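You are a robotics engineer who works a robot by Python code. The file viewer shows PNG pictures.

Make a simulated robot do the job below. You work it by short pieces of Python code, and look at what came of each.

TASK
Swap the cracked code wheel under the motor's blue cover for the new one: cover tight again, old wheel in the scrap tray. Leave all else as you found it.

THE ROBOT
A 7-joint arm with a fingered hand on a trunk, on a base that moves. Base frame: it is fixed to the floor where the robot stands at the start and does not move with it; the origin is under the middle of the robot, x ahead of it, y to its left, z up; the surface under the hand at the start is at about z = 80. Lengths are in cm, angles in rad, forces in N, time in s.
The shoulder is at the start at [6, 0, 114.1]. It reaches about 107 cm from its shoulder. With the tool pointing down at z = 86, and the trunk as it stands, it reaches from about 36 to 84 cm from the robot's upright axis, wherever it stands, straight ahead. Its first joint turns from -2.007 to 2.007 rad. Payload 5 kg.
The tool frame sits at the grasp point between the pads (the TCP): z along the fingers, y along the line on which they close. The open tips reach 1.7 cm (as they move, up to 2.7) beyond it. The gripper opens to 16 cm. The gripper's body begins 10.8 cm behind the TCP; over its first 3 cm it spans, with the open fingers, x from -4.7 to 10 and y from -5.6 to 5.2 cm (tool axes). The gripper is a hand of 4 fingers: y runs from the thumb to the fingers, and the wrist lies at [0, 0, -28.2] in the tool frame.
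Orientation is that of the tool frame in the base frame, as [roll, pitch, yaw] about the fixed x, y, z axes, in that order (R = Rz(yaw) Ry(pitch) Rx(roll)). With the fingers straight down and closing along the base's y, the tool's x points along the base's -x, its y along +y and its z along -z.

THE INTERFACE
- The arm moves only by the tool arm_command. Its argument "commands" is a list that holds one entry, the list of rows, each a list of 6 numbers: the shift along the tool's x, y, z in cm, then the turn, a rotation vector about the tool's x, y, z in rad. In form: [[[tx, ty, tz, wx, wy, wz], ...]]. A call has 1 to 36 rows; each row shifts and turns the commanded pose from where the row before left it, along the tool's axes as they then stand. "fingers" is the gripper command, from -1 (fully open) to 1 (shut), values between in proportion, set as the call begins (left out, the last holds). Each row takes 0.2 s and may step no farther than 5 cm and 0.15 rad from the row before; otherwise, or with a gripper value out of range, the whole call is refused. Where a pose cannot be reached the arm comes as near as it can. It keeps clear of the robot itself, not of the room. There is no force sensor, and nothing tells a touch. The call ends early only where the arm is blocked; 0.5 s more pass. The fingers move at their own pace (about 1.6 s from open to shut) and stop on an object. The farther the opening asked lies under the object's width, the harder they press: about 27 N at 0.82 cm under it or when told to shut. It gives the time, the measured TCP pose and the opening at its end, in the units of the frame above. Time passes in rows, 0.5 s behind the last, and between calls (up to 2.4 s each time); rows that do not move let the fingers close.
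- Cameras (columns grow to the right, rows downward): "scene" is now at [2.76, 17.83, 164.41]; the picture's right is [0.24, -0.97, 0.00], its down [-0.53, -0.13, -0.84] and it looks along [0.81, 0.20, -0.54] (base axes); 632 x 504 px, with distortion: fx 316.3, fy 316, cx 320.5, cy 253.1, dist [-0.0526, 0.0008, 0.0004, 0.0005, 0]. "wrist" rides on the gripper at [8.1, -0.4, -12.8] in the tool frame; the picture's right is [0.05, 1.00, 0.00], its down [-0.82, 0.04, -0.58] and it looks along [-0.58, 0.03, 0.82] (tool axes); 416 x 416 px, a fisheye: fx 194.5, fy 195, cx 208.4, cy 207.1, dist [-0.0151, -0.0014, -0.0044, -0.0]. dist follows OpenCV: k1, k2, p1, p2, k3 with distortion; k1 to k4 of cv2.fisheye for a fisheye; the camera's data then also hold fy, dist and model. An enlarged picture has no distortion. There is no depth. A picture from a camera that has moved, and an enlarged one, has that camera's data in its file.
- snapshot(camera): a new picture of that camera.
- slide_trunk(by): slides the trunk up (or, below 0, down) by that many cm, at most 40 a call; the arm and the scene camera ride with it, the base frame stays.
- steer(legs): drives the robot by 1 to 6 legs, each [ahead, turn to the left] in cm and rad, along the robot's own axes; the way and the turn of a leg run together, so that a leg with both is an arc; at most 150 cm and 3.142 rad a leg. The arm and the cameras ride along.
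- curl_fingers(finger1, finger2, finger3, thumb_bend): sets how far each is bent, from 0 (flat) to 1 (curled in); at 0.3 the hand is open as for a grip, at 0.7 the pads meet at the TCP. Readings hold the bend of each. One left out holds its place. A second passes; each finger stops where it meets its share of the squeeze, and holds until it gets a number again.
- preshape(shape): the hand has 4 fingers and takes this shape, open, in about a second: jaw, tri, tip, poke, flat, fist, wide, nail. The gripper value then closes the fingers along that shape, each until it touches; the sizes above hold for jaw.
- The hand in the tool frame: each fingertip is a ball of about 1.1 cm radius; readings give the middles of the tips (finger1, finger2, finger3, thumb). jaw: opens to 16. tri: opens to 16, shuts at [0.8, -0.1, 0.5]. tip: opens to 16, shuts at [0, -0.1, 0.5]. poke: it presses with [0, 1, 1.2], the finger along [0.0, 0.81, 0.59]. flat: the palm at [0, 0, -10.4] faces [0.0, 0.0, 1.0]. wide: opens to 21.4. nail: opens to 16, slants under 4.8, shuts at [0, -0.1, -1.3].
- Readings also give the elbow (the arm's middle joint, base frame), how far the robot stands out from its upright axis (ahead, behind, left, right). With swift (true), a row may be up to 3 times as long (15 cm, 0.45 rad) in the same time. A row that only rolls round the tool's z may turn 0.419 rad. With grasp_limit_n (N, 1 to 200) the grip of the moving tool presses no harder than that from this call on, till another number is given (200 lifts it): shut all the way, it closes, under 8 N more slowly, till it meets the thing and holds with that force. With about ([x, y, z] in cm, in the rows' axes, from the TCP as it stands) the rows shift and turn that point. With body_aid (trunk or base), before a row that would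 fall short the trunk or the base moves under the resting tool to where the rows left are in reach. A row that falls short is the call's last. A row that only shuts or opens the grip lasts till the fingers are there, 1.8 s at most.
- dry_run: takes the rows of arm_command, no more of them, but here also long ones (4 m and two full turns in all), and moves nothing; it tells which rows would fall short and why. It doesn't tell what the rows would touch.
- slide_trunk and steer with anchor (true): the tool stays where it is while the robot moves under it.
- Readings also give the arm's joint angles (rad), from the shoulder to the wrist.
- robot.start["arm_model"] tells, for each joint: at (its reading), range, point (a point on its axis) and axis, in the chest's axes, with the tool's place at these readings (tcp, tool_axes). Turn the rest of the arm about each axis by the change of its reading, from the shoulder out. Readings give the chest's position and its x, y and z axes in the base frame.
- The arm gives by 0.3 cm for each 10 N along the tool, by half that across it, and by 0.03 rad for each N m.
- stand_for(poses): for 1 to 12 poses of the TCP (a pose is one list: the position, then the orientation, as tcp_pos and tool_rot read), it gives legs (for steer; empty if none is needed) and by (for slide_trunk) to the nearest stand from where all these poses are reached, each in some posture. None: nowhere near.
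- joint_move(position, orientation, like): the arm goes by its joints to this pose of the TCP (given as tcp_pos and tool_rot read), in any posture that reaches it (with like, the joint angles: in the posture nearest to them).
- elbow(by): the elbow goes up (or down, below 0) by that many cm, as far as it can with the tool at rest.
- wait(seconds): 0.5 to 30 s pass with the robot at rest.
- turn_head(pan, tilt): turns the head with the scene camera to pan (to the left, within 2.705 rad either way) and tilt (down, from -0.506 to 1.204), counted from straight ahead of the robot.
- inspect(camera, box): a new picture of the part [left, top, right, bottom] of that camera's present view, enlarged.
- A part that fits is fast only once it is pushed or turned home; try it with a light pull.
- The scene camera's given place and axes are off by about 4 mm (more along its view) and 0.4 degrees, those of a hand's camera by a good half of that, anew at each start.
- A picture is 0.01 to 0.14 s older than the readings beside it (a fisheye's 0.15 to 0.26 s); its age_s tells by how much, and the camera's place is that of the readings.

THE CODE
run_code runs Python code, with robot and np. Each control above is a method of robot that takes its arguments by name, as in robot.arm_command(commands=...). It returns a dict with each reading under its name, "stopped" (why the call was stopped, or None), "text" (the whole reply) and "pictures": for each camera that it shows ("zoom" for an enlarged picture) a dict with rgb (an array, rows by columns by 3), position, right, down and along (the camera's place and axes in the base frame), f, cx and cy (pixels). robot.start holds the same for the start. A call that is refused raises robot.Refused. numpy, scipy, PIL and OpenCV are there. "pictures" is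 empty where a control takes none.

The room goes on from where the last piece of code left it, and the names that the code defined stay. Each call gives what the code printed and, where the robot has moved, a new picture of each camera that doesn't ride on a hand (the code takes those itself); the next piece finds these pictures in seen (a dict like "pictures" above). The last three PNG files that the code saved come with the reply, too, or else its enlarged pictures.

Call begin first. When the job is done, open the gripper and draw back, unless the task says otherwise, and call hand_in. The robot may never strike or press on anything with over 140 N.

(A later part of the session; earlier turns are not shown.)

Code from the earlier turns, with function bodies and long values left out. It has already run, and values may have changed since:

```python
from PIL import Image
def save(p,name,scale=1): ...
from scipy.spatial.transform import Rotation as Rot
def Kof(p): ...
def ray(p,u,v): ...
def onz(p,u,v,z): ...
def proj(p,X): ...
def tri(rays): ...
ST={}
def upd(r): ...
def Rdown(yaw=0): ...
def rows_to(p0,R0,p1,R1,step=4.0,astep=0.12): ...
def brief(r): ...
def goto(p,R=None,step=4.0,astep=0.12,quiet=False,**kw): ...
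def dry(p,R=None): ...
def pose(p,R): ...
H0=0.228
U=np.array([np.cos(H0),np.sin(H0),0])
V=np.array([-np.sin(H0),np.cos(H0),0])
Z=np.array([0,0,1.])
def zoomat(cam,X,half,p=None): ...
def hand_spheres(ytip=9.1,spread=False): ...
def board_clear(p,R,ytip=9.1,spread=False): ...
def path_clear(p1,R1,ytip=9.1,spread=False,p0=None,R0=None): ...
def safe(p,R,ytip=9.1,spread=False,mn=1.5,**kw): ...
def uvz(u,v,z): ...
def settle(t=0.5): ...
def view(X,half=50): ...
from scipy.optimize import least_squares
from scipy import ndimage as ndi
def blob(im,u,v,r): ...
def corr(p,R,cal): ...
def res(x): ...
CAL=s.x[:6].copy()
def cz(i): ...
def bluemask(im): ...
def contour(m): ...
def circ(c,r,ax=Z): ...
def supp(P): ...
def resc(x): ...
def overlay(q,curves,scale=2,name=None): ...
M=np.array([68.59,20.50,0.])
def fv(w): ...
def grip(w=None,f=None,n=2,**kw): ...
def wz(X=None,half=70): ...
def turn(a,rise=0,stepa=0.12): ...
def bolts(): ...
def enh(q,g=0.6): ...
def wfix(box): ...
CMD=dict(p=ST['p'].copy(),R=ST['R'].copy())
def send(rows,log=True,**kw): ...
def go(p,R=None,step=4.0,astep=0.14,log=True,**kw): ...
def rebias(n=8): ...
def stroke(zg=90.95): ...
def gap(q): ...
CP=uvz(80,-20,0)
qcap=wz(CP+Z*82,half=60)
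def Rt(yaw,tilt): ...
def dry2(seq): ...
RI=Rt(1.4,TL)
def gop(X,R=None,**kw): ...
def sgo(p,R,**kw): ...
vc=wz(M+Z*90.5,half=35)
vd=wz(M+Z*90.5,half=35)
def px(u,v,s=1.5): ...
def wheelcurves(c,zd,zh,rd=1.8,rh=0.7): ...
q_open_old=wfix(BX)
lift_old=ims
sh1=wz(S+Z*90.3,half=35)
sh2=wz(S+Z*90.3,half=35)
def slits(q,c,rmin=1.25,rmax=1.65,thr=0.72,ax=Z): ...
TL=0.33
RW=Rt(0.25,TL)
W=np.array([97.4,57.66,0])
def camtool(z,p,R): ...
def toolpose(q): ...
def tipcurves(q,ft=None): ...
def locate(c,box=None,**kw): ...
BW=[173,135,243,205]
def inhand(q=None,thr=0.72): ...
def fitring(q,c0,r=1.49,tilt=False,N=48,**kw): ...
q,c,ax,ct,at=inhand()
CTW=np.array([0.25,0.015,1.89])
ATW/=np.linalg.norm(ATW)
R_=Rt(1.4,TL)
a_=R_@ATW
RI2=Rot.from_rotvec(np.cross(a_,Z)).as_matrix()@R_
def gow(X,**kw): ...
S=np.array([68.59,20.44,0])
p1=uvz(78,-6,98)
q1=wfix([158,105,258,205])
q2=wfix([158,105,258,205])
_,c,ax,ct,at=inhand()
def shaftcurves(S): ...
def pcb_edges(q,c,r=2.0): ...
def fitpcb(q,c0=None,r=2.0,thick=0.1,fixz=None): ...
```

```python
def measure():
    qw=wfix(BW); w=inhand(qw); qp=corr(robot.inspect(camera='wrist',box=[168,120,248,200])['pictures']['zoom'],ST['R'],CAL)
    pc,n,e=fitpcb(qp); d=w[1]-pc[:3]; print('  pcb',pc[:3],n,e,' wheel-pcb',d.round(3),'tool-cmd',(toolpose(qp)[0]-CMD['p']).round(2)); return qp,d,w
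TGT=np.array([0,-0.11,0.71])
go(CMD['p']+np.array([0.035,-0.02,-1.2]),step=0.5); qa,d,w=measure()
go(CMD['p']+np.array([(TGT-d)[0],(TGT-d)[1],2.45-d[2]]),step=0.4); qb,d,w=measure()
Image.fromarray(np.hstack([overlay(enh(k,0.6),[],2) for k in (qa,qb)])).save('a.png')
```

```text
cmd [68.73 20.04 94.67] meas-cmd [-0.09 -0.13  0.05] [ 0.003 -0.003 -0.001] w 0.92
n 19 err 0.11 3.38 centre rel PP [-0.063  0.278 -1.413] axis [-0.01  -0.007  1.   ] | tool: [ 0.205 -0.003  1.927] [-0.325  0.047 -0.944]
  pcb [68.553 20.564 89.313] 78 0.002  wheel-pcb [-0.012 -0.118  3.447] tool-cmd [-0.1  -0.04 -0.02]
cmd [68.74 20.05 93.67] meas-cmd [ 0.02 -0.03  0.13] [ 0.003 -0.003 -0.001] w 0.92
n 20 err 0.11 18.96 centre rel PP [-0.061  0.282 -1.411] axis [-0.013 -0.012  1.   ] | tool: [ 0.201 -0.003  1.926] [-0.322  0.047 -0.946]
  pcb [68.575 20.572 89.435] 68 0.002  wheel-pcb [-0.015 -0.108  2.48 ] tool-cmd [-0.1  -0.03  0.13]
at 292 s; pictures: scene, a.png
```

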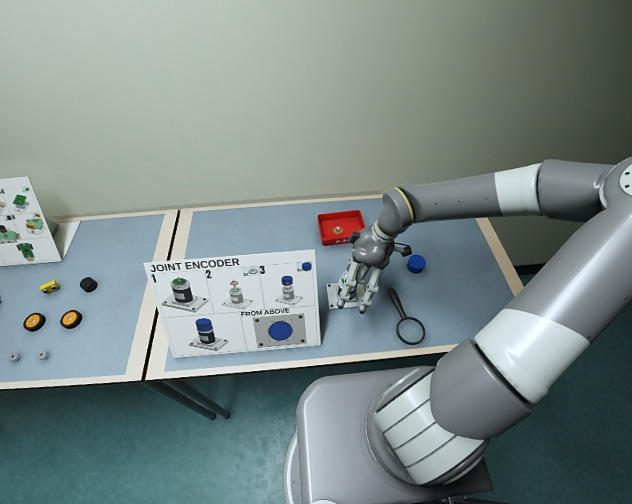

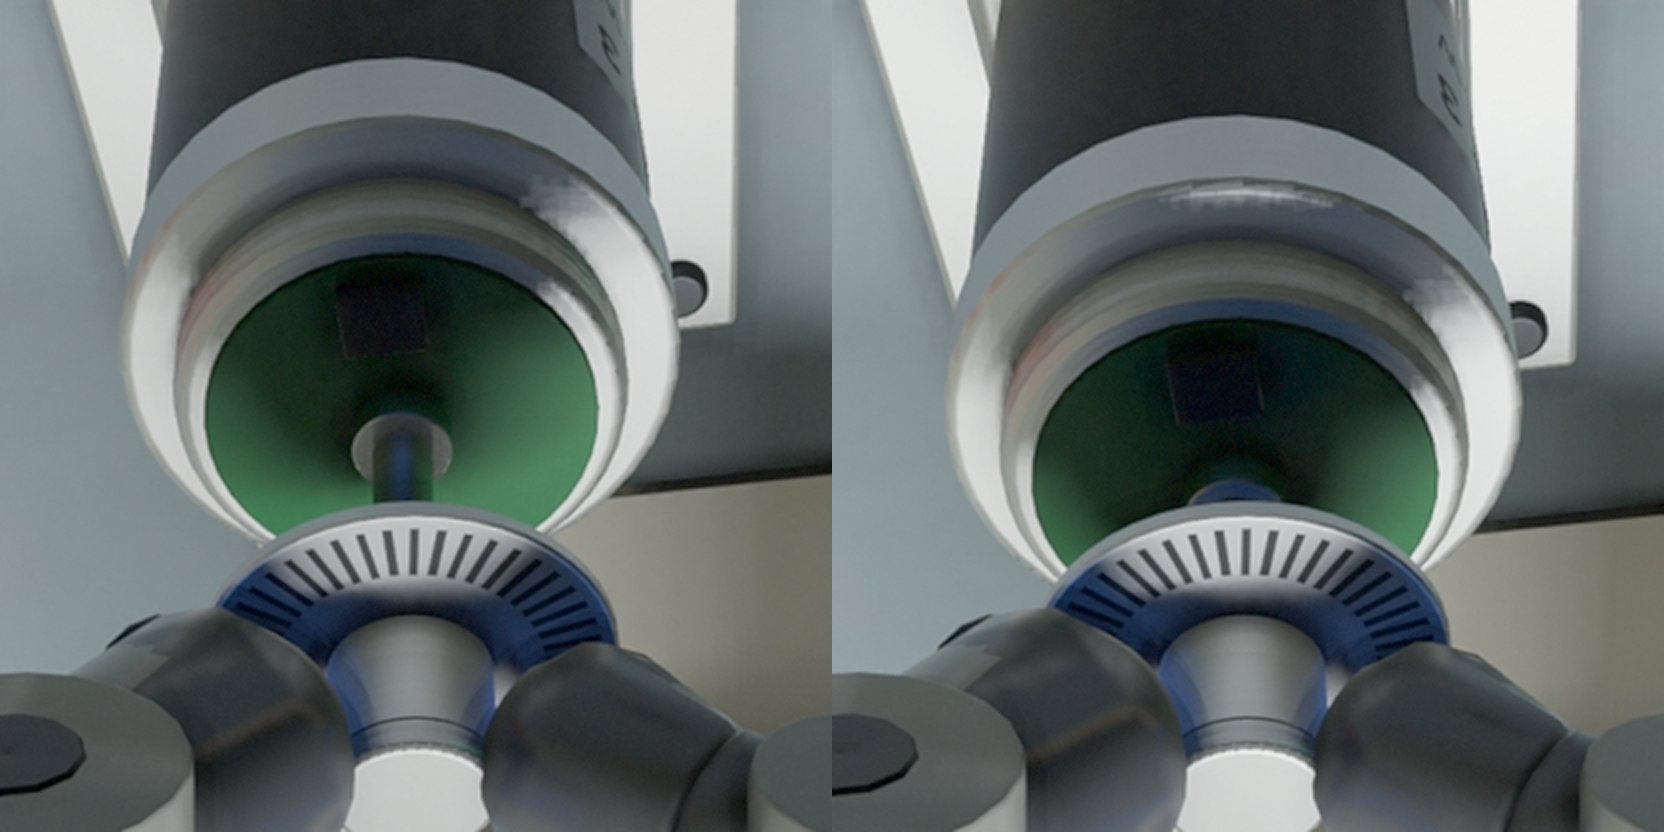

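```python
ims=[]
for dz in (0.45,0.3,0.3):
    go(CMD['p']+np.array([0,0,-dz]),step=0.15,log=False); qq,d,w=measure(); ims.append(qq)
    if abs(w[2][2])<0.995: break
Image.fromarray(np.hstack([overlay(enh(k,0.6),[],1.4) for k in ims])).save('a.png')
```

```text
cmd [68.74 20.05 93.22] meas-cmd [-0.06  0.04  0.  ] [ 0.003 -0.003 -0.001] w 0.92
n 20 err 0.11 18.98 centre rel PP [-0.06   0.274 -1.406] axis [-0.011 -0.01   1.   ] | tool: [ 0.205 -0.005  1.919] [-0.323  0.047 -0.945]
  pcb [68.574 20.555 89.412] 70 0.003  wheel-pcb [-0.092 -0.071  1.964] tool-cmd [-0.18 -0.    0.03]
cmd [68.74 20.05 92.92] meas-cmd [-0.08 -0.13  0.11] [ 0.003 -0.003 -0.001] w 0.92
n 20 err 0.14 25.35 centre rel PP [-0.025  0.272 -1.368] axis [-0.034 -0.012  0.999] | tool: [ 0.195 -0.036  1.881] [-0.321  0.068 -0.945]
  pcb [68.536 20.554 89.38 ] 76 0.004  wheel-pcb [-0.031 -0.085  1.83 ] tool-cmd [-0.19 -0.01  0.13]
cmd [68.74 20.05 92.62] meas-cmd [-0.13 -0.03  0.06] [ 0.005 -0.003 -0.001] w 0.92
n 19 err 0.14 14.66 centre rel PP [ 0.017  0.338 -1.413] axis [-0.054 -0.034  0.998] | tool: [ 0.151 -0.082  1.943] [-0.301  0.089 -0.95 ]
  pcb [68.654 20.543 89.324] 72 0.064  wheel-pcb [-0.019  0.051  1.488] tool-cmd [-0.1   0.04  0.08]
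at 296 s; pictures: scene, a.png
```

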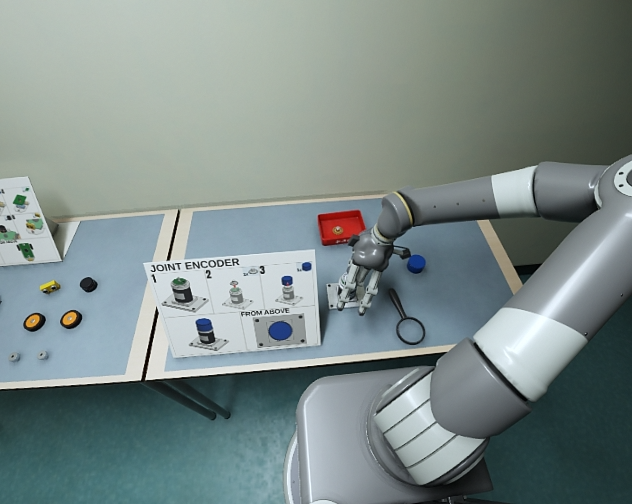

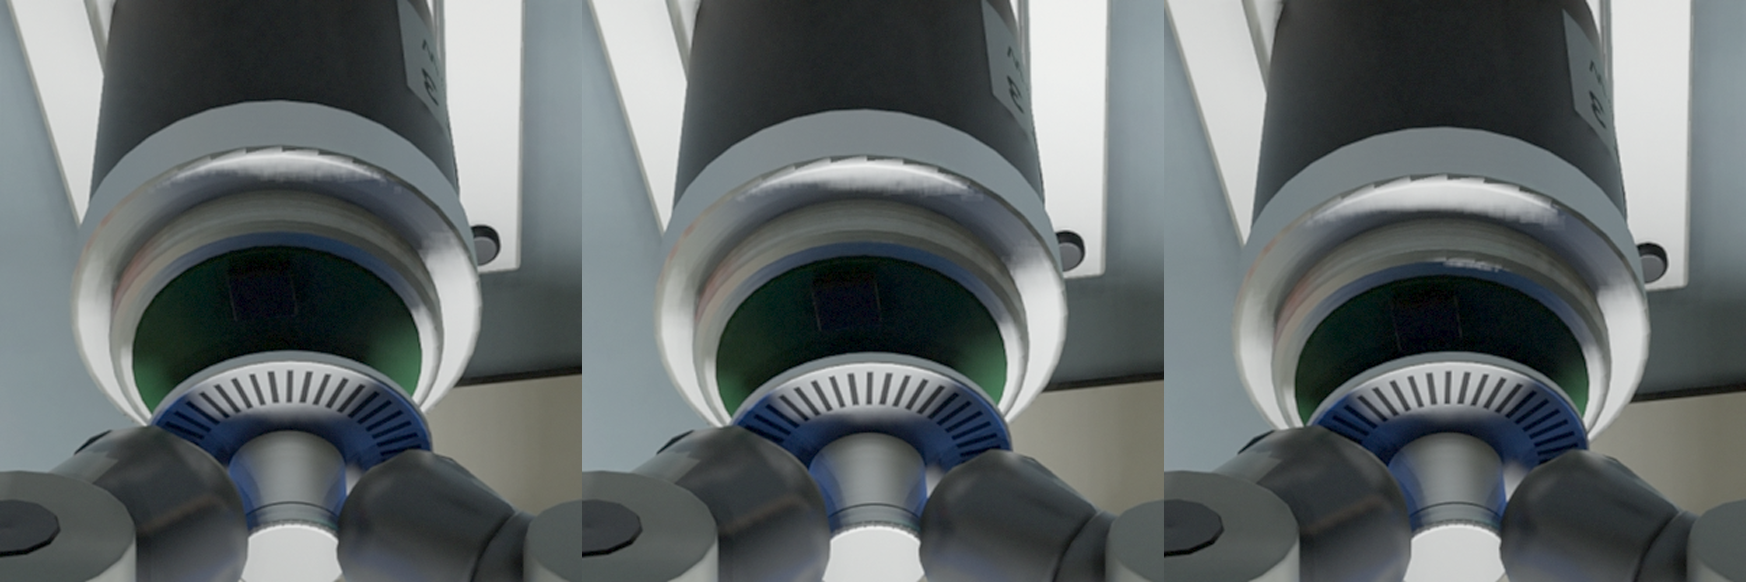

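```python
ims=[]
for dd in ([0.09,0.0,-0.3],[0,0,-0.3],[0,0,-0.3]):
    go(CMD['p']+np.array(dd),step=0.15,log=False); qq,d,w=measure(); ims.append(qq); print('  wheel',w[1])
Image.fromarray(np.hstack([overlay(enh(k,0.6),[],1.4) for k in ims])).save('a.png')
```

```text
cmd [68.83 20.05 92.32] meas-cmd [-0.1  -0.09  0.09] [ 0.003 -0.003 -0.001] w 0.92
n 18 err 0.14 2.66 centre rel PP [-0.022  0.399 -1.385] axis [-0.031 -0.061  0.998] | tool: [ 0.084 -0.047  1.939] [-0.276  0.068 -0.959]
  pcb [68.755 19.636 90.391] 58 0.021  wheel-pcb [-0.247  0.871  0.126] tool-cmd [-0.28 -0.11  0.06]
  wheel [68.508 20.507 90.517]
cmd [68.83 20.05 92.02] meas-cmd [ 0.01 -0.09 -0.11] [ 0.002 -0.001 -0.001] w 0.92
n 18 err 0.07 1.25 centre rel PP [-0.063  0.383 -1.41 ] axis [-0.011 -0.045  0.999] | tool: [ 0.105 -0.007  1.959] [-0.29   0.048 -0.956]
  pcb [68.721 19.931 90.147] 43 0.013  wheel-pcb [-0.178  0.643  0.046] tool-cmd [-0.2  -0.02  0.06]
  wheel [68.543 20.574 90.194]
cmd [68.83 20.05 91.72] meas-cmd [-0.17 -0.08  0.14] [ 0.002 -0.002 -0.   ] w 0.93
n 17 err 0.11 1.0 centre rel PP [-0.059  0.329 -1.353] axis [-0.004 -0.005  1.   ] | tool: [ 0.137 -0.008  1.886] [-0.328  0.041 -0.944]
  pcb [68.827 19.794 90.114] 39 0.009  wheel-pcb [-0.203  0.675 -0.152] tool-cmd [-0.13 -0.07  0.07]
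  wheel [68.623 20.469 89.962]
at 300 s; pictures: scene, a.png
```

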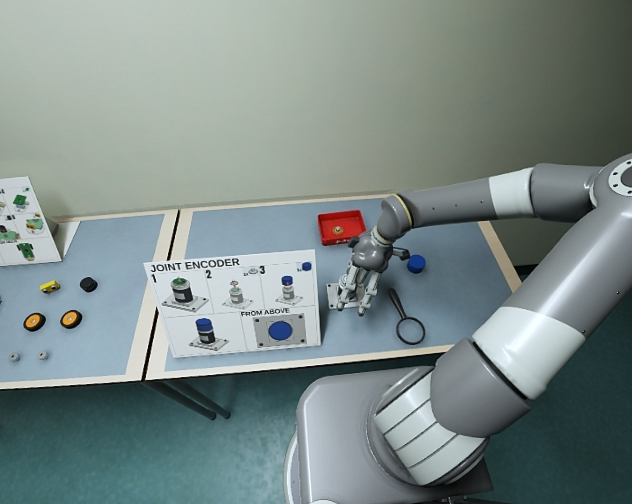

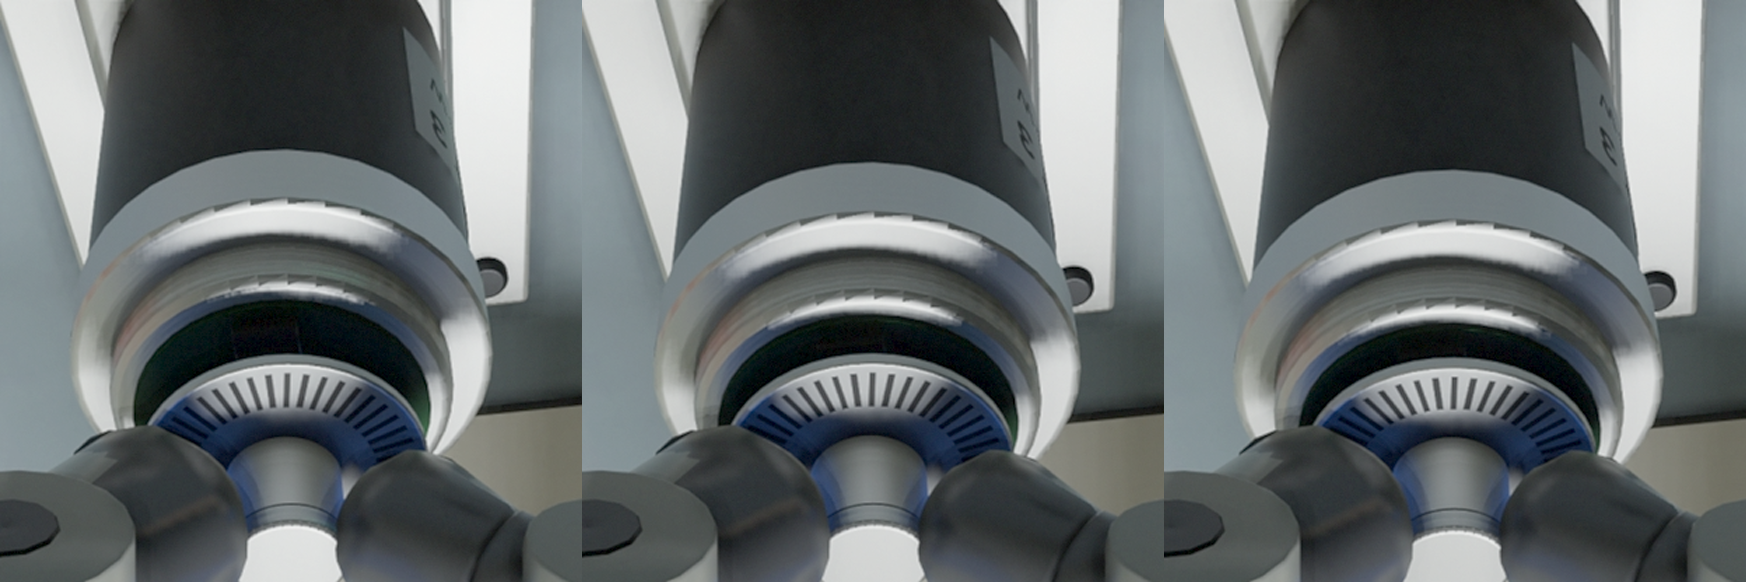

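```python
def look():
    qw=wfix(BW); w=inhand(qw); qp=corr(robot.inspect(camera='wrist',box=[168,120,248,200])['pictures']['zoom'],ST['R'],CAL)
    print('  wheel',w[1],'tool-cmd',(toolpose(qp)[0]-CMD['p']).round(2),ST['r']['fingertips'][1],ST['r']['fingertips'][3]); return qp
ims=[]
for dd in ([0,0.04,-0.3],[0,0,-0.3],[0,0,-0.25]):
    go(CMD['p']+np.array(dd),step=0.1,log=False); ims.append(look())
Image.fromarray(np.hstack([overlay(enh(k,0.6),[],1.4) for k in ims])).save('a.png')
```

```text
cmd [68.83 20.09 91.42] meas-cmd [-0.21 -0.1   0.41] [ 0.003  0.    -0.001] w 1.02
n 19 err 0.13 37.26 centre rel PP [-0.035  0.31  -1.3  ] axis [-0.003  0.001  1.   ] | tool: [ 0.139 -0.034  1.829] [-0.333  0.043 -0.942]
  wheel [68.659 20.502 90.034] tool-cmd [-0.11 -0.06  0.39] [0.0, 1.55, 0.61] [0.0, -1.7, 0.38]
cmd [68.83 20.09 91.12] meas-cmd [-0.2  -0.05  0.72] [ 0.004  0.002 -0.003] w 1.11
n 14 err 0.13 36.67 centre rel PP [-0.002  0.28  -1.223] axis [-0.013 -0.004  1.   ] | tool: [ 0.144 -0.061  1.745] [-0.33   0.052 -0.943]
  wheel [68.569 20.448 90.175] tool-cmd [-0.24 -0.09  0.75] [0.01, 1.46, 0.43] [0.0, -1.7, 0.38]
cmd [68.83 20.09 90.87] meas-cmd [-0.23 -0.04  0.92] [ 0.005  0.001 -0.004] w 1.21
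n 11 err 0.21 7.79 centre rel PP [ 0.041  0.456 -1.472] axis [-0.086  0.047  0.995] | tool: [ 0.064 -0.124  2.035] [-0.38   0.123 -0.917]
  wheel [68.708 20.494 89.83 ] tool-cmd [-0.14 -0.22  0.9 ] [0.01, 1.46, 0.43] [0.0, -1.7, 0.38]
at 304 s; pictures: scene, a.png
```

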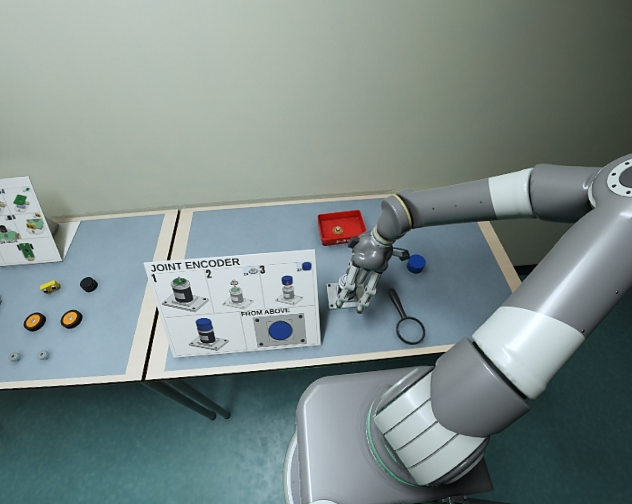

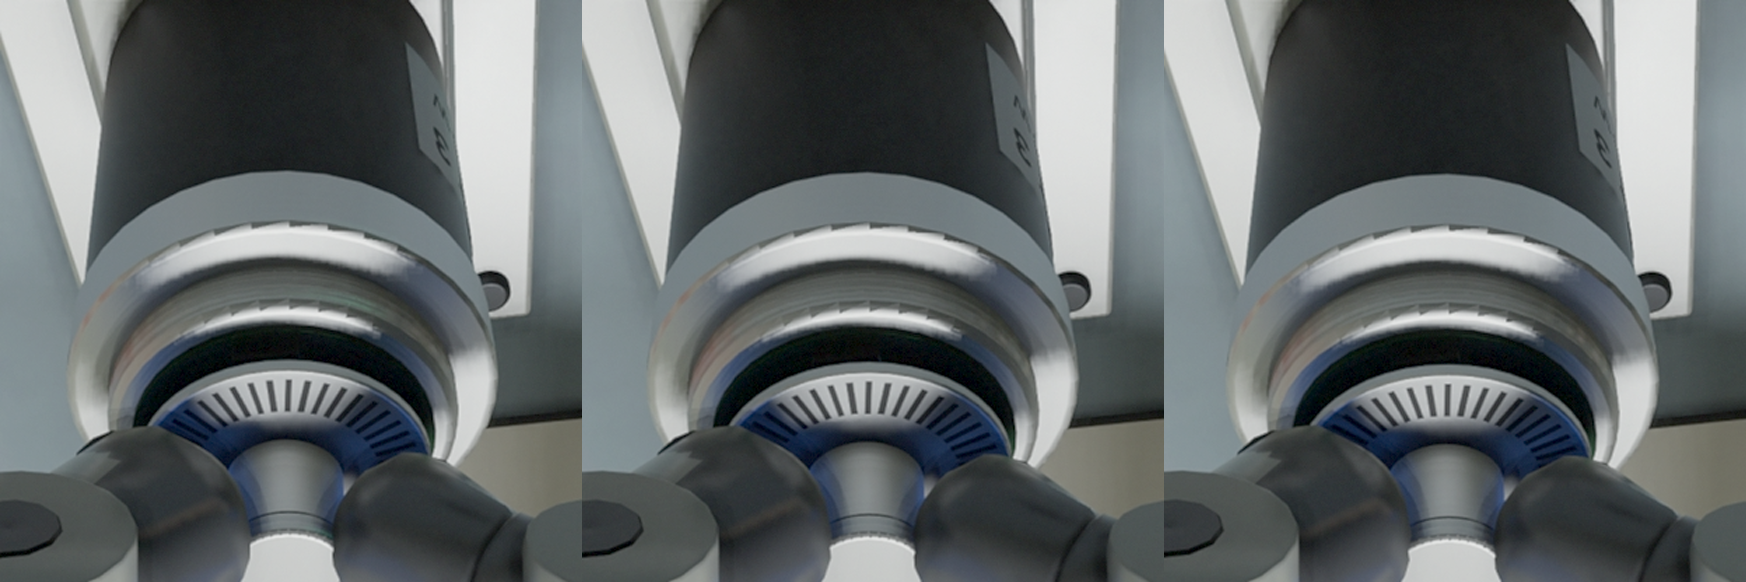

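```python
ims=[]
for z in (91.72,91.92,92.1):
    go([CMD['p'][0],CMD['p'][1],z],step=0.1,log=False); ims.append(look())
Image.fromarray(np.hstack([overlay(enh(k,0.6),[],1.4) for k in ims])).save('a.png')
for z in (91.7,91.1):
    go([CMD['p'][0],CMD['p'][1],z],step=0.1,log=False); 
ims.append(look())
Image.fromarray(np.hstack([overlay(enh(k,0.6),[],1.0) for k in ims])).save('b.png')
```

```text
cmd [68.83 20.09 91.72] meas-cmd [-0.11 -0.05  0.07] [ 0.002 -0.002 -0.001] w 0.99
n 18 err 0.12 2.57 centre rel PP [-0.04   0.318 -1.328] axis [-0.005  0.     1.   ] | tool: [ 0.14  -0.027  1.859] [-0.333  0.041 -0.942]
  wheel [68.574 20.407 90.109] tool-cmd [-0.19 -0.16  0.19] [-0.03, 1.63, 0.54] [0.0, -1.7, 0.38]
cmd [68.83 20.09 91.92] meas-cmd [-0.21 -0.09  0.06] [ 0.002 -0.002 -0.001] w 0.99
n 18 err 0.09 1.38 centre rel PP [-0.042  0.334 -1.42 ] axis [-0.005  0.     1.   ] | tool: [ 0.153 -0.027  1.951] [-0.331  0.041 -0.943]
  wheel [68.595 20.492 89.937] tool-cmd [-0.17 -0.09 -0.09] [-0.01, 1.52, 0.65] [0.01, -1.73, 0.35]
cmd [68.83 20.09 92.1 ] meas-cmd [-0.06 -0.05 -0.03] [ 0.002 -0.002 -0.001] w 0.9
n 20 err 0.12 5.29 centre rel PP [-0.072  0.336 -1.53 ] axis [ 0.001 -0.001  1.   ] | tool: [ 0.188 -0.001  2.057] [-0.331  0.034 -0.943]
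  wheel [68.64  20.555 90.044] tool-cmd [-0.1  -0.03 -0.05] [-0.03, 1.59, 0.6] [0.02, -1.67, 0.5]
cmd [68.83 20.09 91.7 ] meas-cmd [-0.04 -0.1   0.11] [ 0.002 -0.003 -0.   ] w 0.87
cmd [68.83 20.09 91.1 ] meas-cmd [-0.16 -0.01  0.69] [ 0.006 -0.002 -0.003] w 1.14
n 11 err 0.28 6.8 centre rel PP [ 0.008  0.588 -1.589] axis [-0.083  0.038  0.996] | tool: [-0.025 -0.097  2.192] [-0.37   0.116 -0.922]
  wheel [68.631 20.651 89.609] tool-cmd [-0.19 -0.19  0.57] [0.04, 1.48, 0.51] [-0.03, -1.69, 0.4]
at 312 s; pictures: scene, a.png, b.png
```

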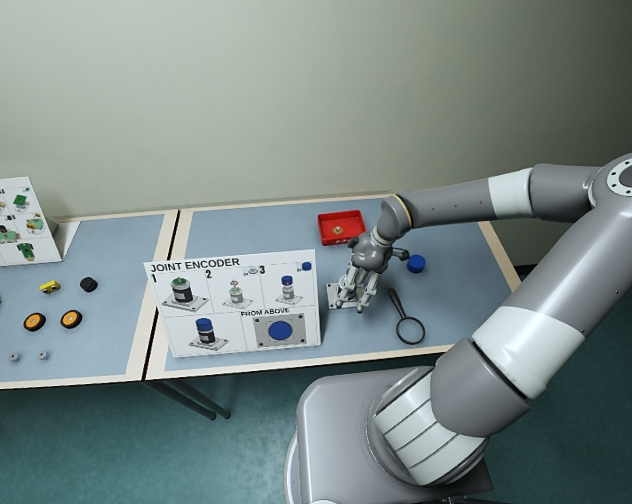

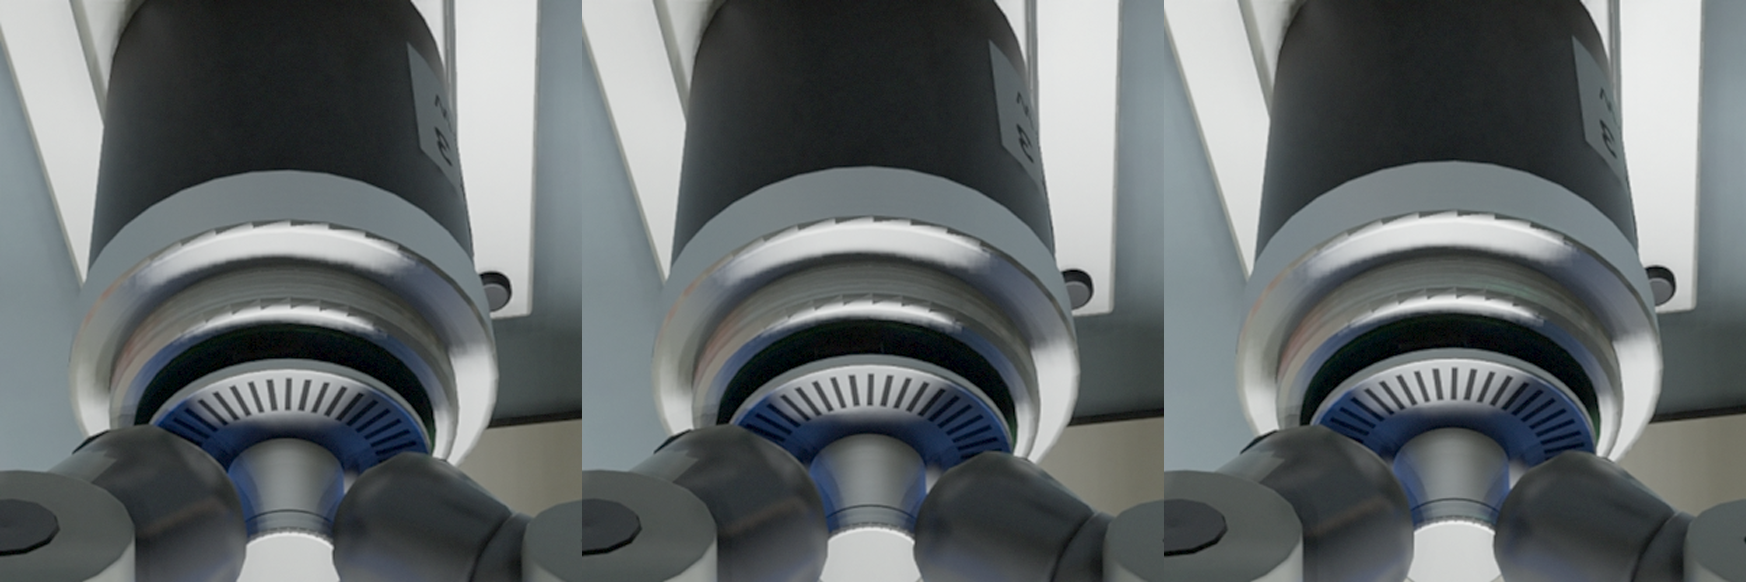

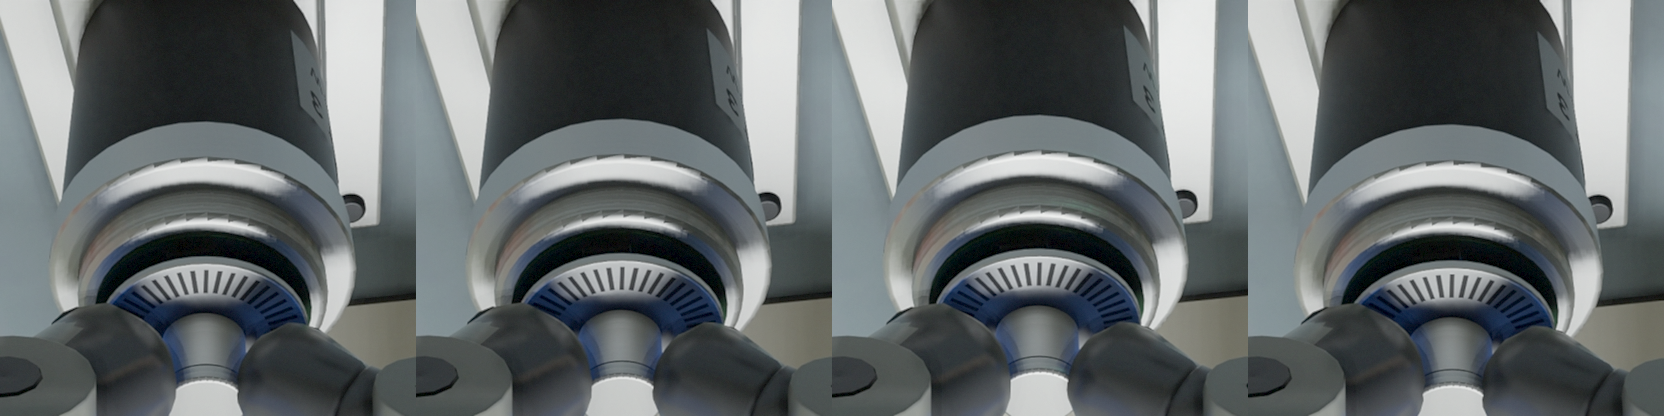

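```python
go([CMD['p'][0],CMD['p'][1],91.95],step=0.15,log=False)
grip(3.2,n=5)
go(CMD['p']+Z*1.5,step=0.5)
grip(6,n=3)
go(M+Z*94.5,RI,step=1); ve=wz(M+Z*90.5,half=35); print(fitring(ve,[68.58,20.4,90.03],tilt=True),fitring(vd,[68.58,20.4,90.03],tilt=True))
go(M+Z*95-V*3,Rt(1.4,0.6)); vf=wz(M+Z*90.5,half=35); print(fitring(vf,[68.58,20.4,90.03],tilt=True),fitring(vc,[68.58,20.4,90.03],tilt=True))
Image.fromarray(np.vstack([np.hstack([overlay(enh(k,0.8),[],1.5) for k in ks]) for ks in ((vd,ve),(vc,vf))])).save('a.png')
go(uvz(76,-10,99),Rt(1.2,0.2)); go(CP+Z*97,Rdown(H0+0.3))
zs=zoomat('scene',M+Z*89,22); save(zs,'b.png',1.5)
```

```text
cmd [68.83 20.09 91.95] meas-cmd [-0.15 -0.06 -0.04] [ 0.001 -0.001 -0.002] w 0.89
grip 3.13 [[2.99, 12.21, -1.2], [0.07, 2.71, 0.65], [-3.02, 12.49, -1.45], [0.03, -2.81, 0.33]] [0.03, 0.62, 0.01, 0.62] tcp [68.76, 20.13, 92.08]
cmd [68.83 20.09 93.45] meas-cmd [-0.18 -0.02 -0.17] [ 0.003 -0.001 -0.001] w 3.14
grip 5.92 [[2.99, 12.21, -1.2], [0.01, 4.1, 0.65], [-3.02, 12.49, -1.45], [0.03, -4.22, 0.4]] [0.03, 0.55, 0.01, 0.55] tcp [68.63, 20.06, 93.29]
cmd [68.59 20.5  94.5 ] meas-cmd [-0.14  0.08 -0.07] [-0.002 -0.003  0.   ] w 5.92
(array([68.579, 20.423, 90.012, -3.984,  0.005,  0.   ]), 40, 0.07, 4.79) (array([68.556, 20.401, 90.008, -3.965,  0.002,  0.001]), 37, 0.09, 2.75)
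cmd [69.27 17.58 95.  ] meas-cmd [-0.15 -0.05  0.16] [ 0.002 -0.002  0.002] w 5.9
(array([68.581, 20.566, 89.961, -3.985,  0.003,  0.003]), 39, 0.08, 1.47) (array([68.555, 20.468, 90.035, -3.966,  0.003,  0.001]), 37, 0.11, 1.74)
cmd [76.29  7.44 99.  ] meas-cmd [-0.08 -0.18  0.18] [ 0.002 -0.001  0.   ] w 5.9
cmd [82.45 -1.4  97.  ] meas-cmd [ 0.01 -0.15 -0.03] [ 0.006  0.001 -0.007] w 5.9
at 324 s; pictures: scene, a.png, b.png
```

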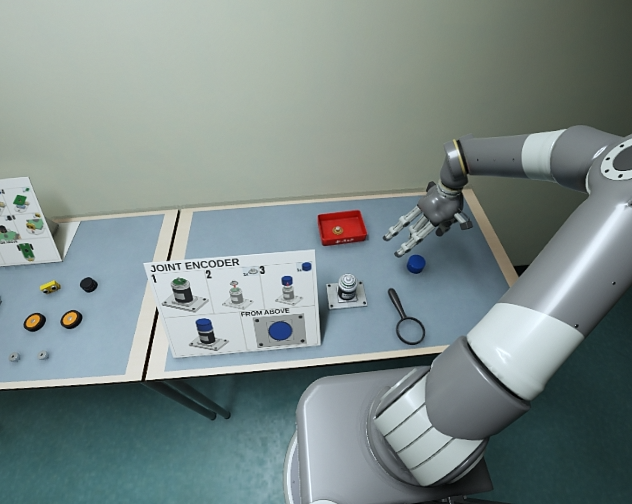

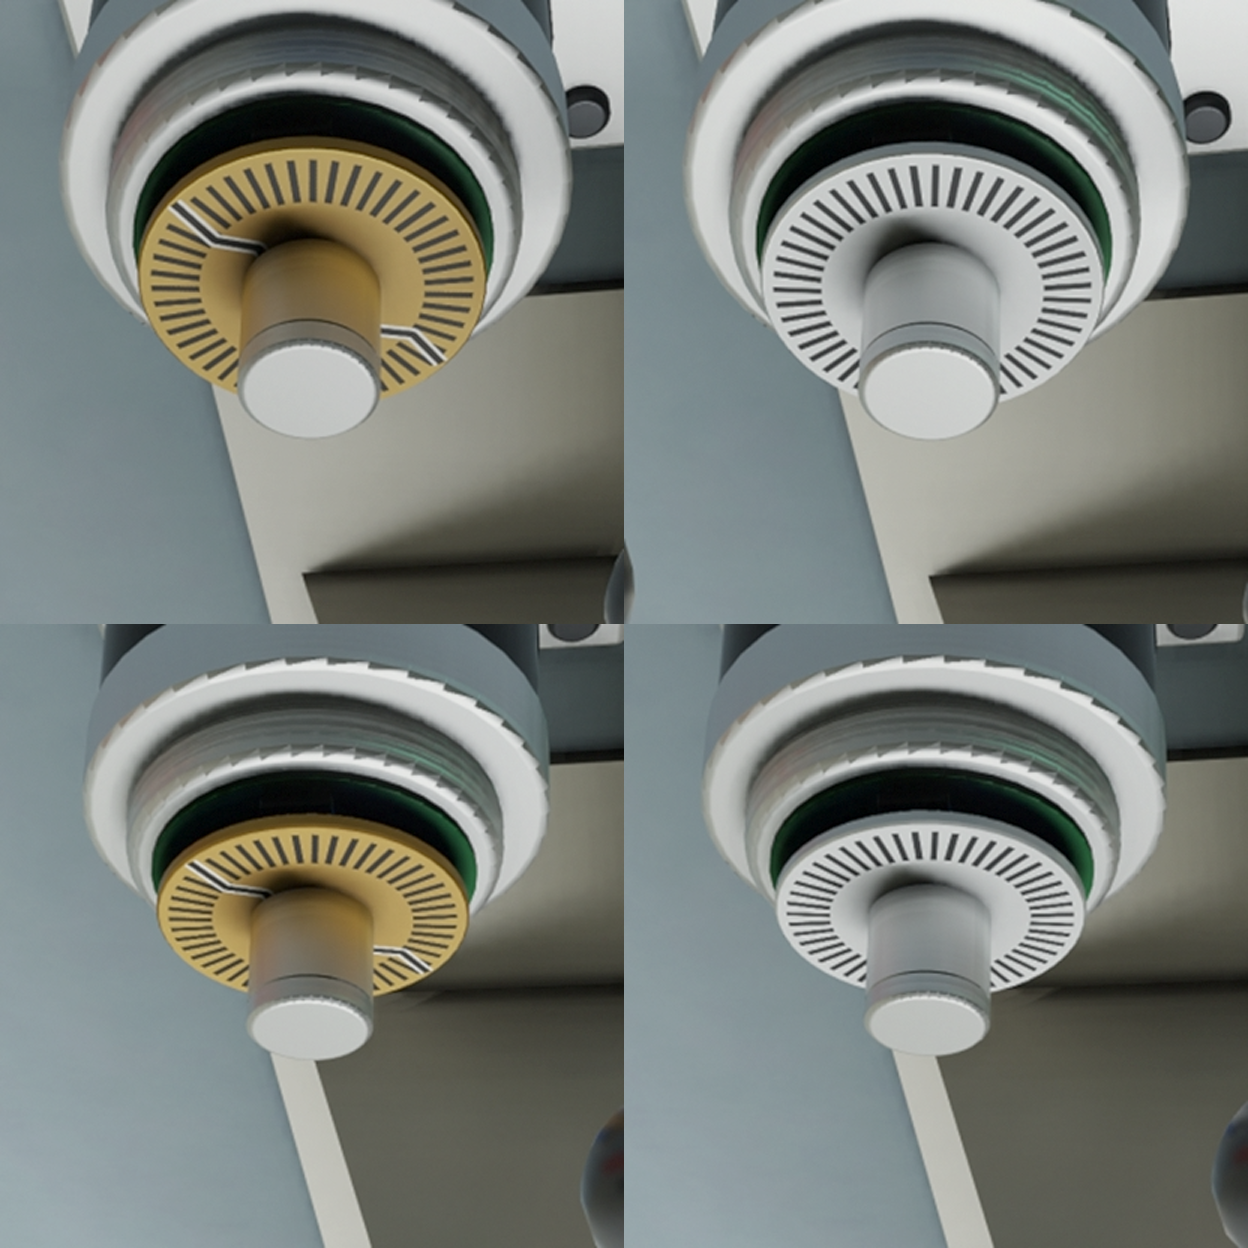

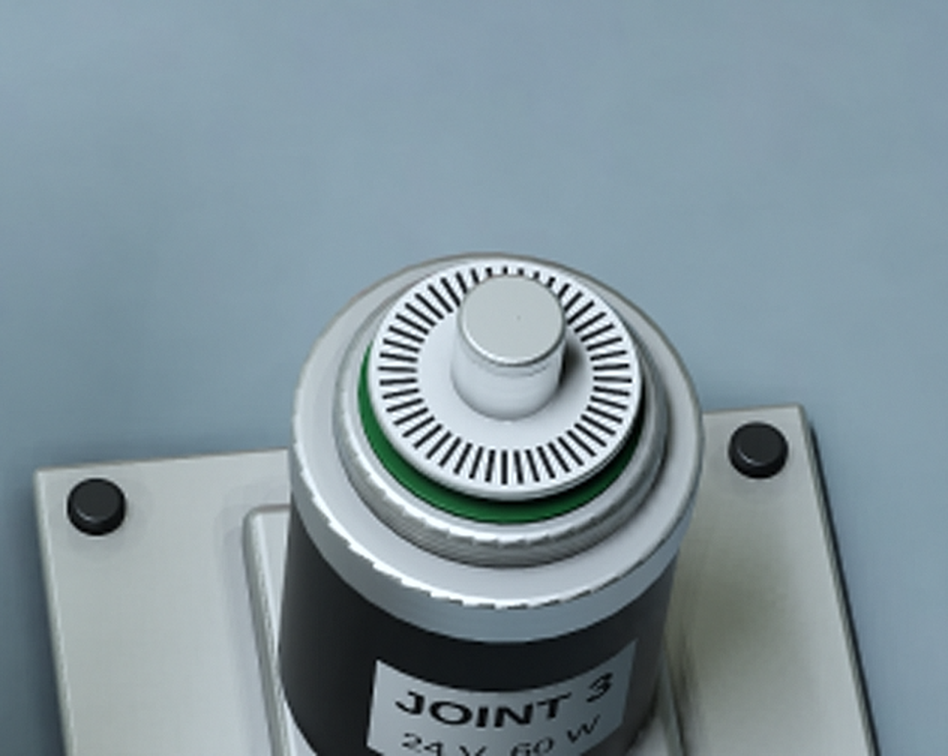

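```python
r=upd(robot.preshape(shape='jaw')); grip(8.0,n=4,grasp_limit_n=200)
def fitcap(q,c0,r=2.72,h=3.45,fixz=None,tilt=False):
    su=supp(contour(bluemask(q['rgb'])))+0.5
    def f(x):
        z=x[2] if fixz is None else fixz
        return supp(proj(q,np.vstack([circ([x[0],x[1],z],r),circ([x[0],x[1],z+h],r)])))-su
    s=least_squares(f,c0,loss='soft_l1'); return s.x,round(float(np.abs(s.fun).mean()),2)
go(CP+Z*90,Rdown(H0)); q1=wz(CP+Z*82,half=50); print(fitcap(q1,CP+Z*80),fitcap(q1,CP+Z*80,fixz=80.0),fitcap(qcap,CP+Z*80,fixz=80.0))
go(CP+Z*86); q2=wz(CP+Z*82,half=55); x=fitcap(q2,CP+Z*80,fixz=80.0); print(fitcap(q2,CP+Z*80),x,toolpose(q2)[0]-CMD['p'])
Image.fromarray(np.hstack([overlay(enh(k,0.8),[circ([x[0][0],x[0][1],80],2.72)[::2],circ([x[0][0],x[0][1],83.45],2.72)[::2]],1.5) for k in (q1,q2)])).save('a.png')
```

```text
grip 8.02 [[3.04, 5.03, 0.65], [-0.04, 5.01, 0.71], [-2.98, 5.05, 0.7], [0.01, -5.25, 0.4]] [0.5, 0.5, 0.5, 0.5] tcp [82.45, -1.53, 97.07]
cmd [82.45 -1.4  90.  ] meas-cmd [-0.05 -0.16  0.23] [0.005 0.004 0.007] w 8.02
(array([82.242, -1.715, 80.005]), 0.62) (array([82.244, -1.714, 80.   ]), 0.62) (array([82.34 , -1.666, 80.   ]), 0.66)
cmd [82.45 -1.4  86.  ] meas-cmd [-0.23  0.01  0.19] [ 0.005  0.003 -0.003] w 8.02
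(array([82.274, -1.666, 80.106]), 0.6) (array([82.32 , -1.651, 80.   ]), 0.86) [-0.148 -0.166  0.129]
at 330 s; pictures: scene, a.png
```

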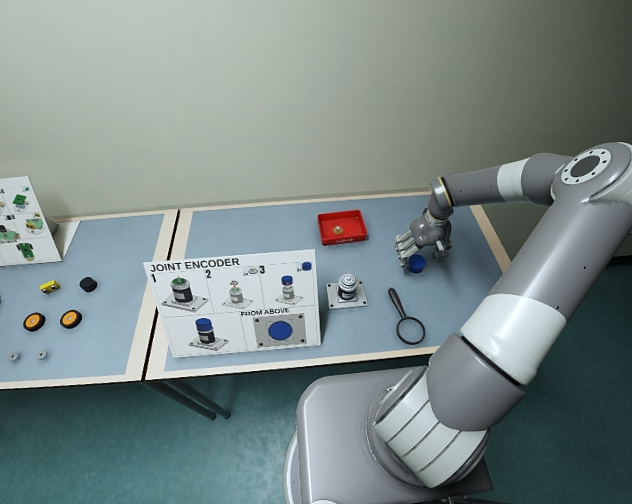

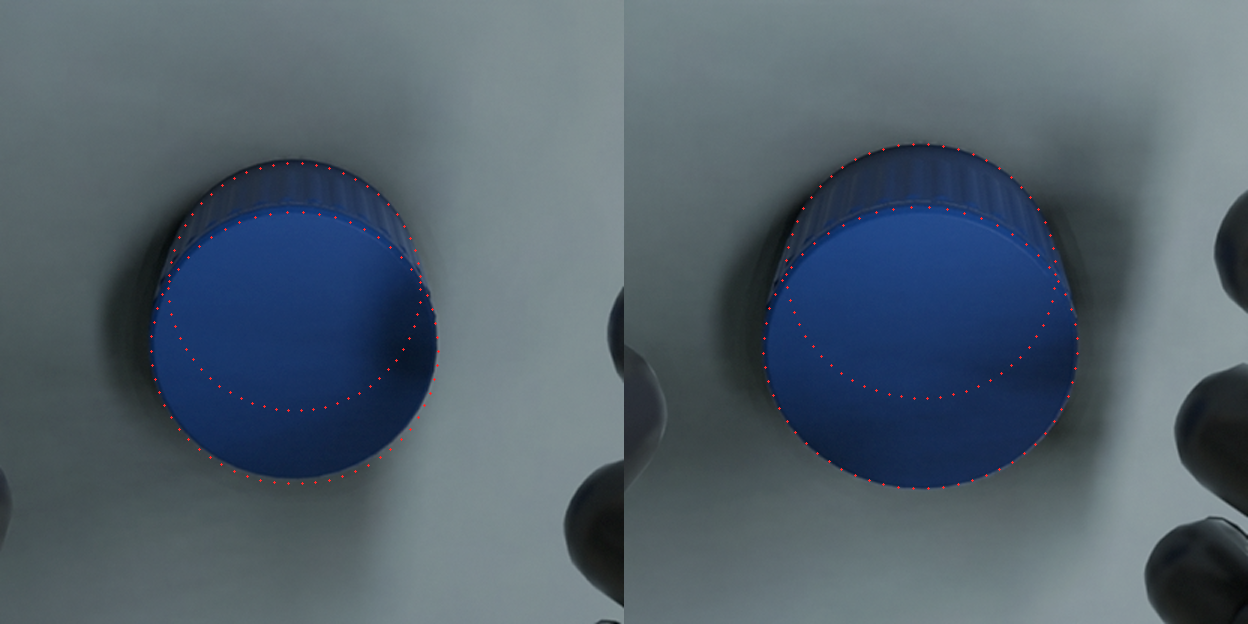

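```python
rebias(3)
CC=np.array([82.29,-1.67,0])
go(CC+Z*83.5,Rdown(H0),step=1); go(CC+Z*82.2,step=0.5)
BC=[148,125,268,245]
def caprel(q=None):
    q=q or wfix(BC); p,R=toolpose(q); x,e=fitcap(q,p-Z*2.1); print('cap bottom rel TCP (tool)',(R.T@(x-p)).round(2),e,'world',x.round(2),'tool-cmd',(p-CMD['p']).round(2)); return q,x,R.T@(x-p)
qa,x,t_=caprel()
go(CMD['p']+np.r_[(x-toolpose(qa)[0])[:2],0]); qa,x,t_=caprel()
grip(f=1,n=1,grasp_limit_n=20); settle(1); qb=wfix(BC); print(ST['r']['fingertips'])
go(CMD['p']+Z*3,step=0.6); qc=wfix(BC); print(ST['r']['fingertips'])
def capcurves(q,t=(0,0,2.2)):
    p,R=toolpose(q); c=p+R@np.array(t); return [circ(c,2.72,R[:,2])[::2],circ(c-R[:,2]*3.45,2.72,R[:,2])[::2]]
Image.fromarray(np.hstack([overlay(enh(k,0.6),capcurves(k),1.4) for k in (qa,qb,qc)])).save('a.png')
```

```text
rebias [-0.09  -0.1    0.13   0.005  0.003 -0.001]
cmd [82.29 -1.67 83.5 ] meas-cmd [ 0.09  0.01 -0.  ] [-0.005  0.003 -0.003] w 8.02
cmd [82.29 -1.67 82.2 ] meas-cmd [-0.03  0.1  -0.12] [-0.005  0.003 -0.001] w 8.02
cap bottom rel TCP (tool) [-0.03  0.12  2.04] 0.63 world [82.3  -1.68 80.03] tool-cmd [ 0.01 -0.12 -0.13]
cmd [82.3  -1.56 82.2 ] meas-cmd [ 0.01 -0.04 -0.17] [-0.005  0.002 -0.001] w 8.02
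cap bottom rel TCP (tool) [-0.02  0.02  2.03] 0.6 world [82.32 -1.71 80.1 ] tool-cmd [ 0.02 -0.16 -0.07]
grip 4.52 [[3.04, 2.84, 0.62], [0.03, 3.61, 0.72], [-2.96, 2.56, 0.71], [0.0, -4.05, 0.54]] [0.61, 0.57, 0.62, 0.57] tcp [82.31, -1.61, 82.04]
[[2.99, 1.65, 0.61], [0.01, 3.43, 0.6], [-2.99, 1.88, 0.56], [0.03, -3.78, 0.46]]
cmd [82.3  -1.56 85.2 ] meas-cmd [-0.05  0.05 -0.07] [-0.005  0.002 -0.001] w 3.86
[[2.99, 1.65, 0.61], [0.01, 3.43, 0.6], [-2.99, 1.88, 0.56], [0.03, -3.78, 0.46]]
at 339 s; pictures: scene, a.png
```

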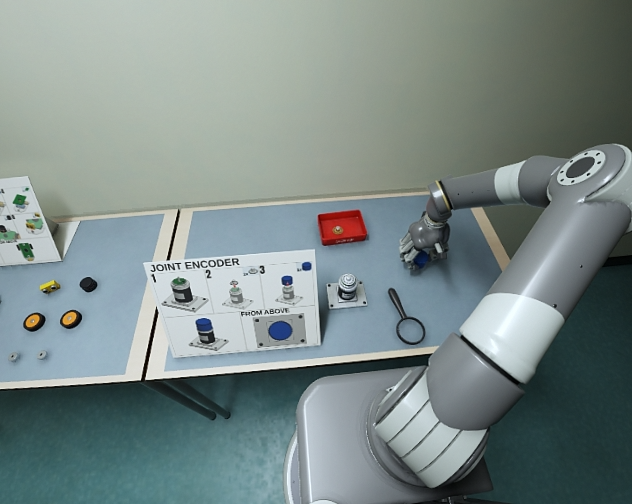

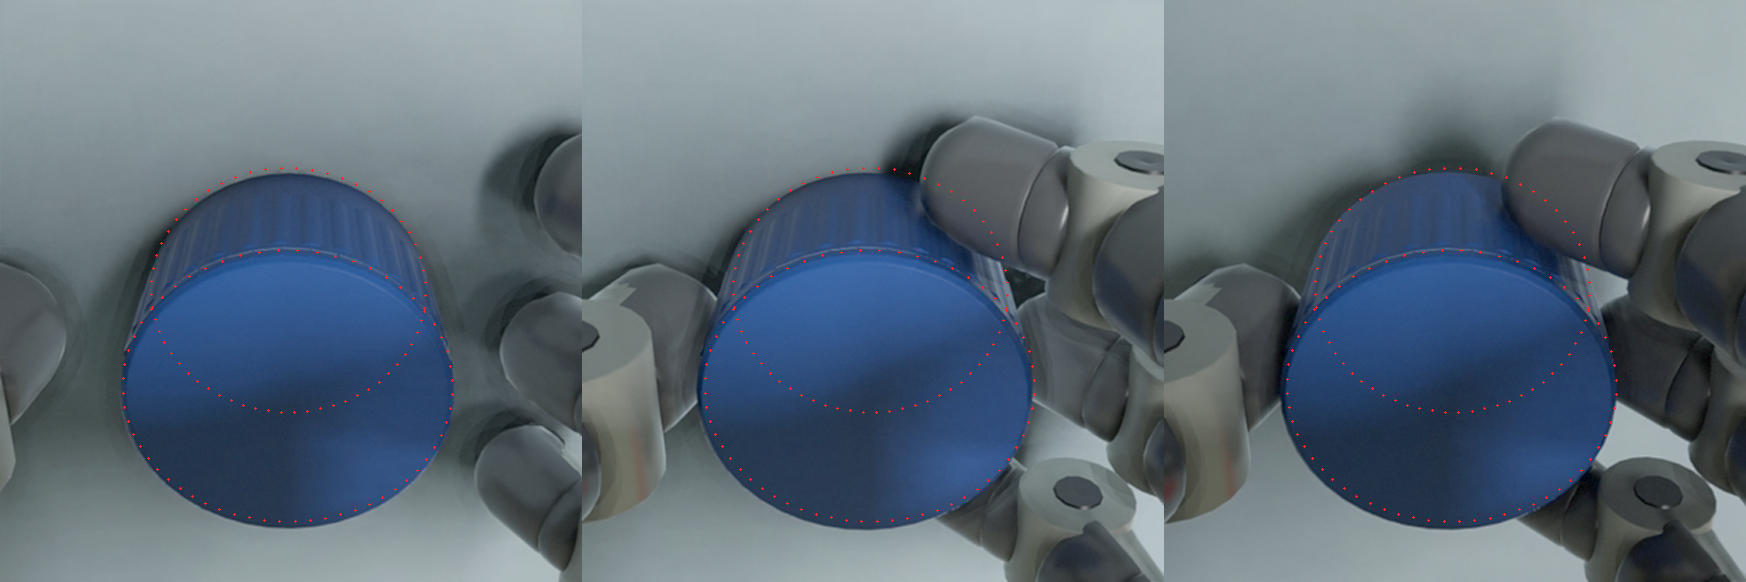

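```python
def sg(p,R,**kw):
    c=path_clear(p,R,4.0,False,CMD['p'],CMD['R']); assert c>1.5,c
    return go(p,R,**kw)
Y0=-2.08
go(CC+Z*97,step=2.5)
sg(uvz(77,-8,99.5),Rdown(H0-1.2)); sg(uvz(75,-3,99.5),Rdown(H0+Y0)); sg(M+Z*99.5,Rdown(H0+Y0),step=2)
def axisrel():
    q=wfix([165,95,250,180]); p,R=toolpose(q); x=fitring(q,[68.59,20.48,90.02],rmin=1.15,rmax=1.85)
    capc=p+R@np.array([-0.02,-0.05,2.03]); print(x,'wheel - cap',(x[0][:3]-capc).round(2),'tool-cmd',(p-CMD['p']).round(2),'tilt',R[:,2].round(3)); return q,x[0][:3]-capc
qa,d=axisrel()
go(M+Z*97.5,step=1); qb,d2=axisrel(); qc=wfix(BC)
Image.fromarray(np.hstack([overlay(enh(k,0.7),capcurves(k,(-0.02,-0.05,2.03)),1.4) for k in (qa,qb,qc)])).save('a.png')
```

```text
cmd [82.29 -1.67 97.  ] meas-cmd [-0.15  0.03 -0.14] [-0.004 -0.003 -0.001] w 3.86
cmd [76.82  9.61 99.5 ] meas-cmd [-0.08  0.01 -0.16] [-0.009 -0.005  0.002] w 3.86
cmd [73.74 14.03 99.5 ] meas-cmd [-0.17  0.22 -0.21] [-0.003  0.001  0.005] w 3.86
cmd [68.59 20.5  99.5 ] meas-cmd [-0.1   0.14 -0.26] [-0.006 -0.002 -0.001] w 3.86
(array([68.543, 20.408, 90.074,  0.466,  0.   ,  0.   ]), 19, 0.06, 0.19) wheel - cap [ 0.32 -0.14 -7.21] tool-cmd [-0.32  0.06 -0.18] tilt [-0.    -0.006 -1.   ]
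cmd [68.59 20.5  97.5 ] meas-cmd [-0.25  0.09 -0.22] [-0.005 -0.    -0.001] w 3.86
(array([68.517, 20.535, 90.015,  0.593,  0.   ,  0.   ]), 15, 0.08, 0.87) wheel - cap [ 0.24  0.03 -5.27] tool-cmd [-0.27  0.02 -0.19] tilt [ 0.001 -0.004 -1.   ]
at 348 s; pictures: scene, a.png
```

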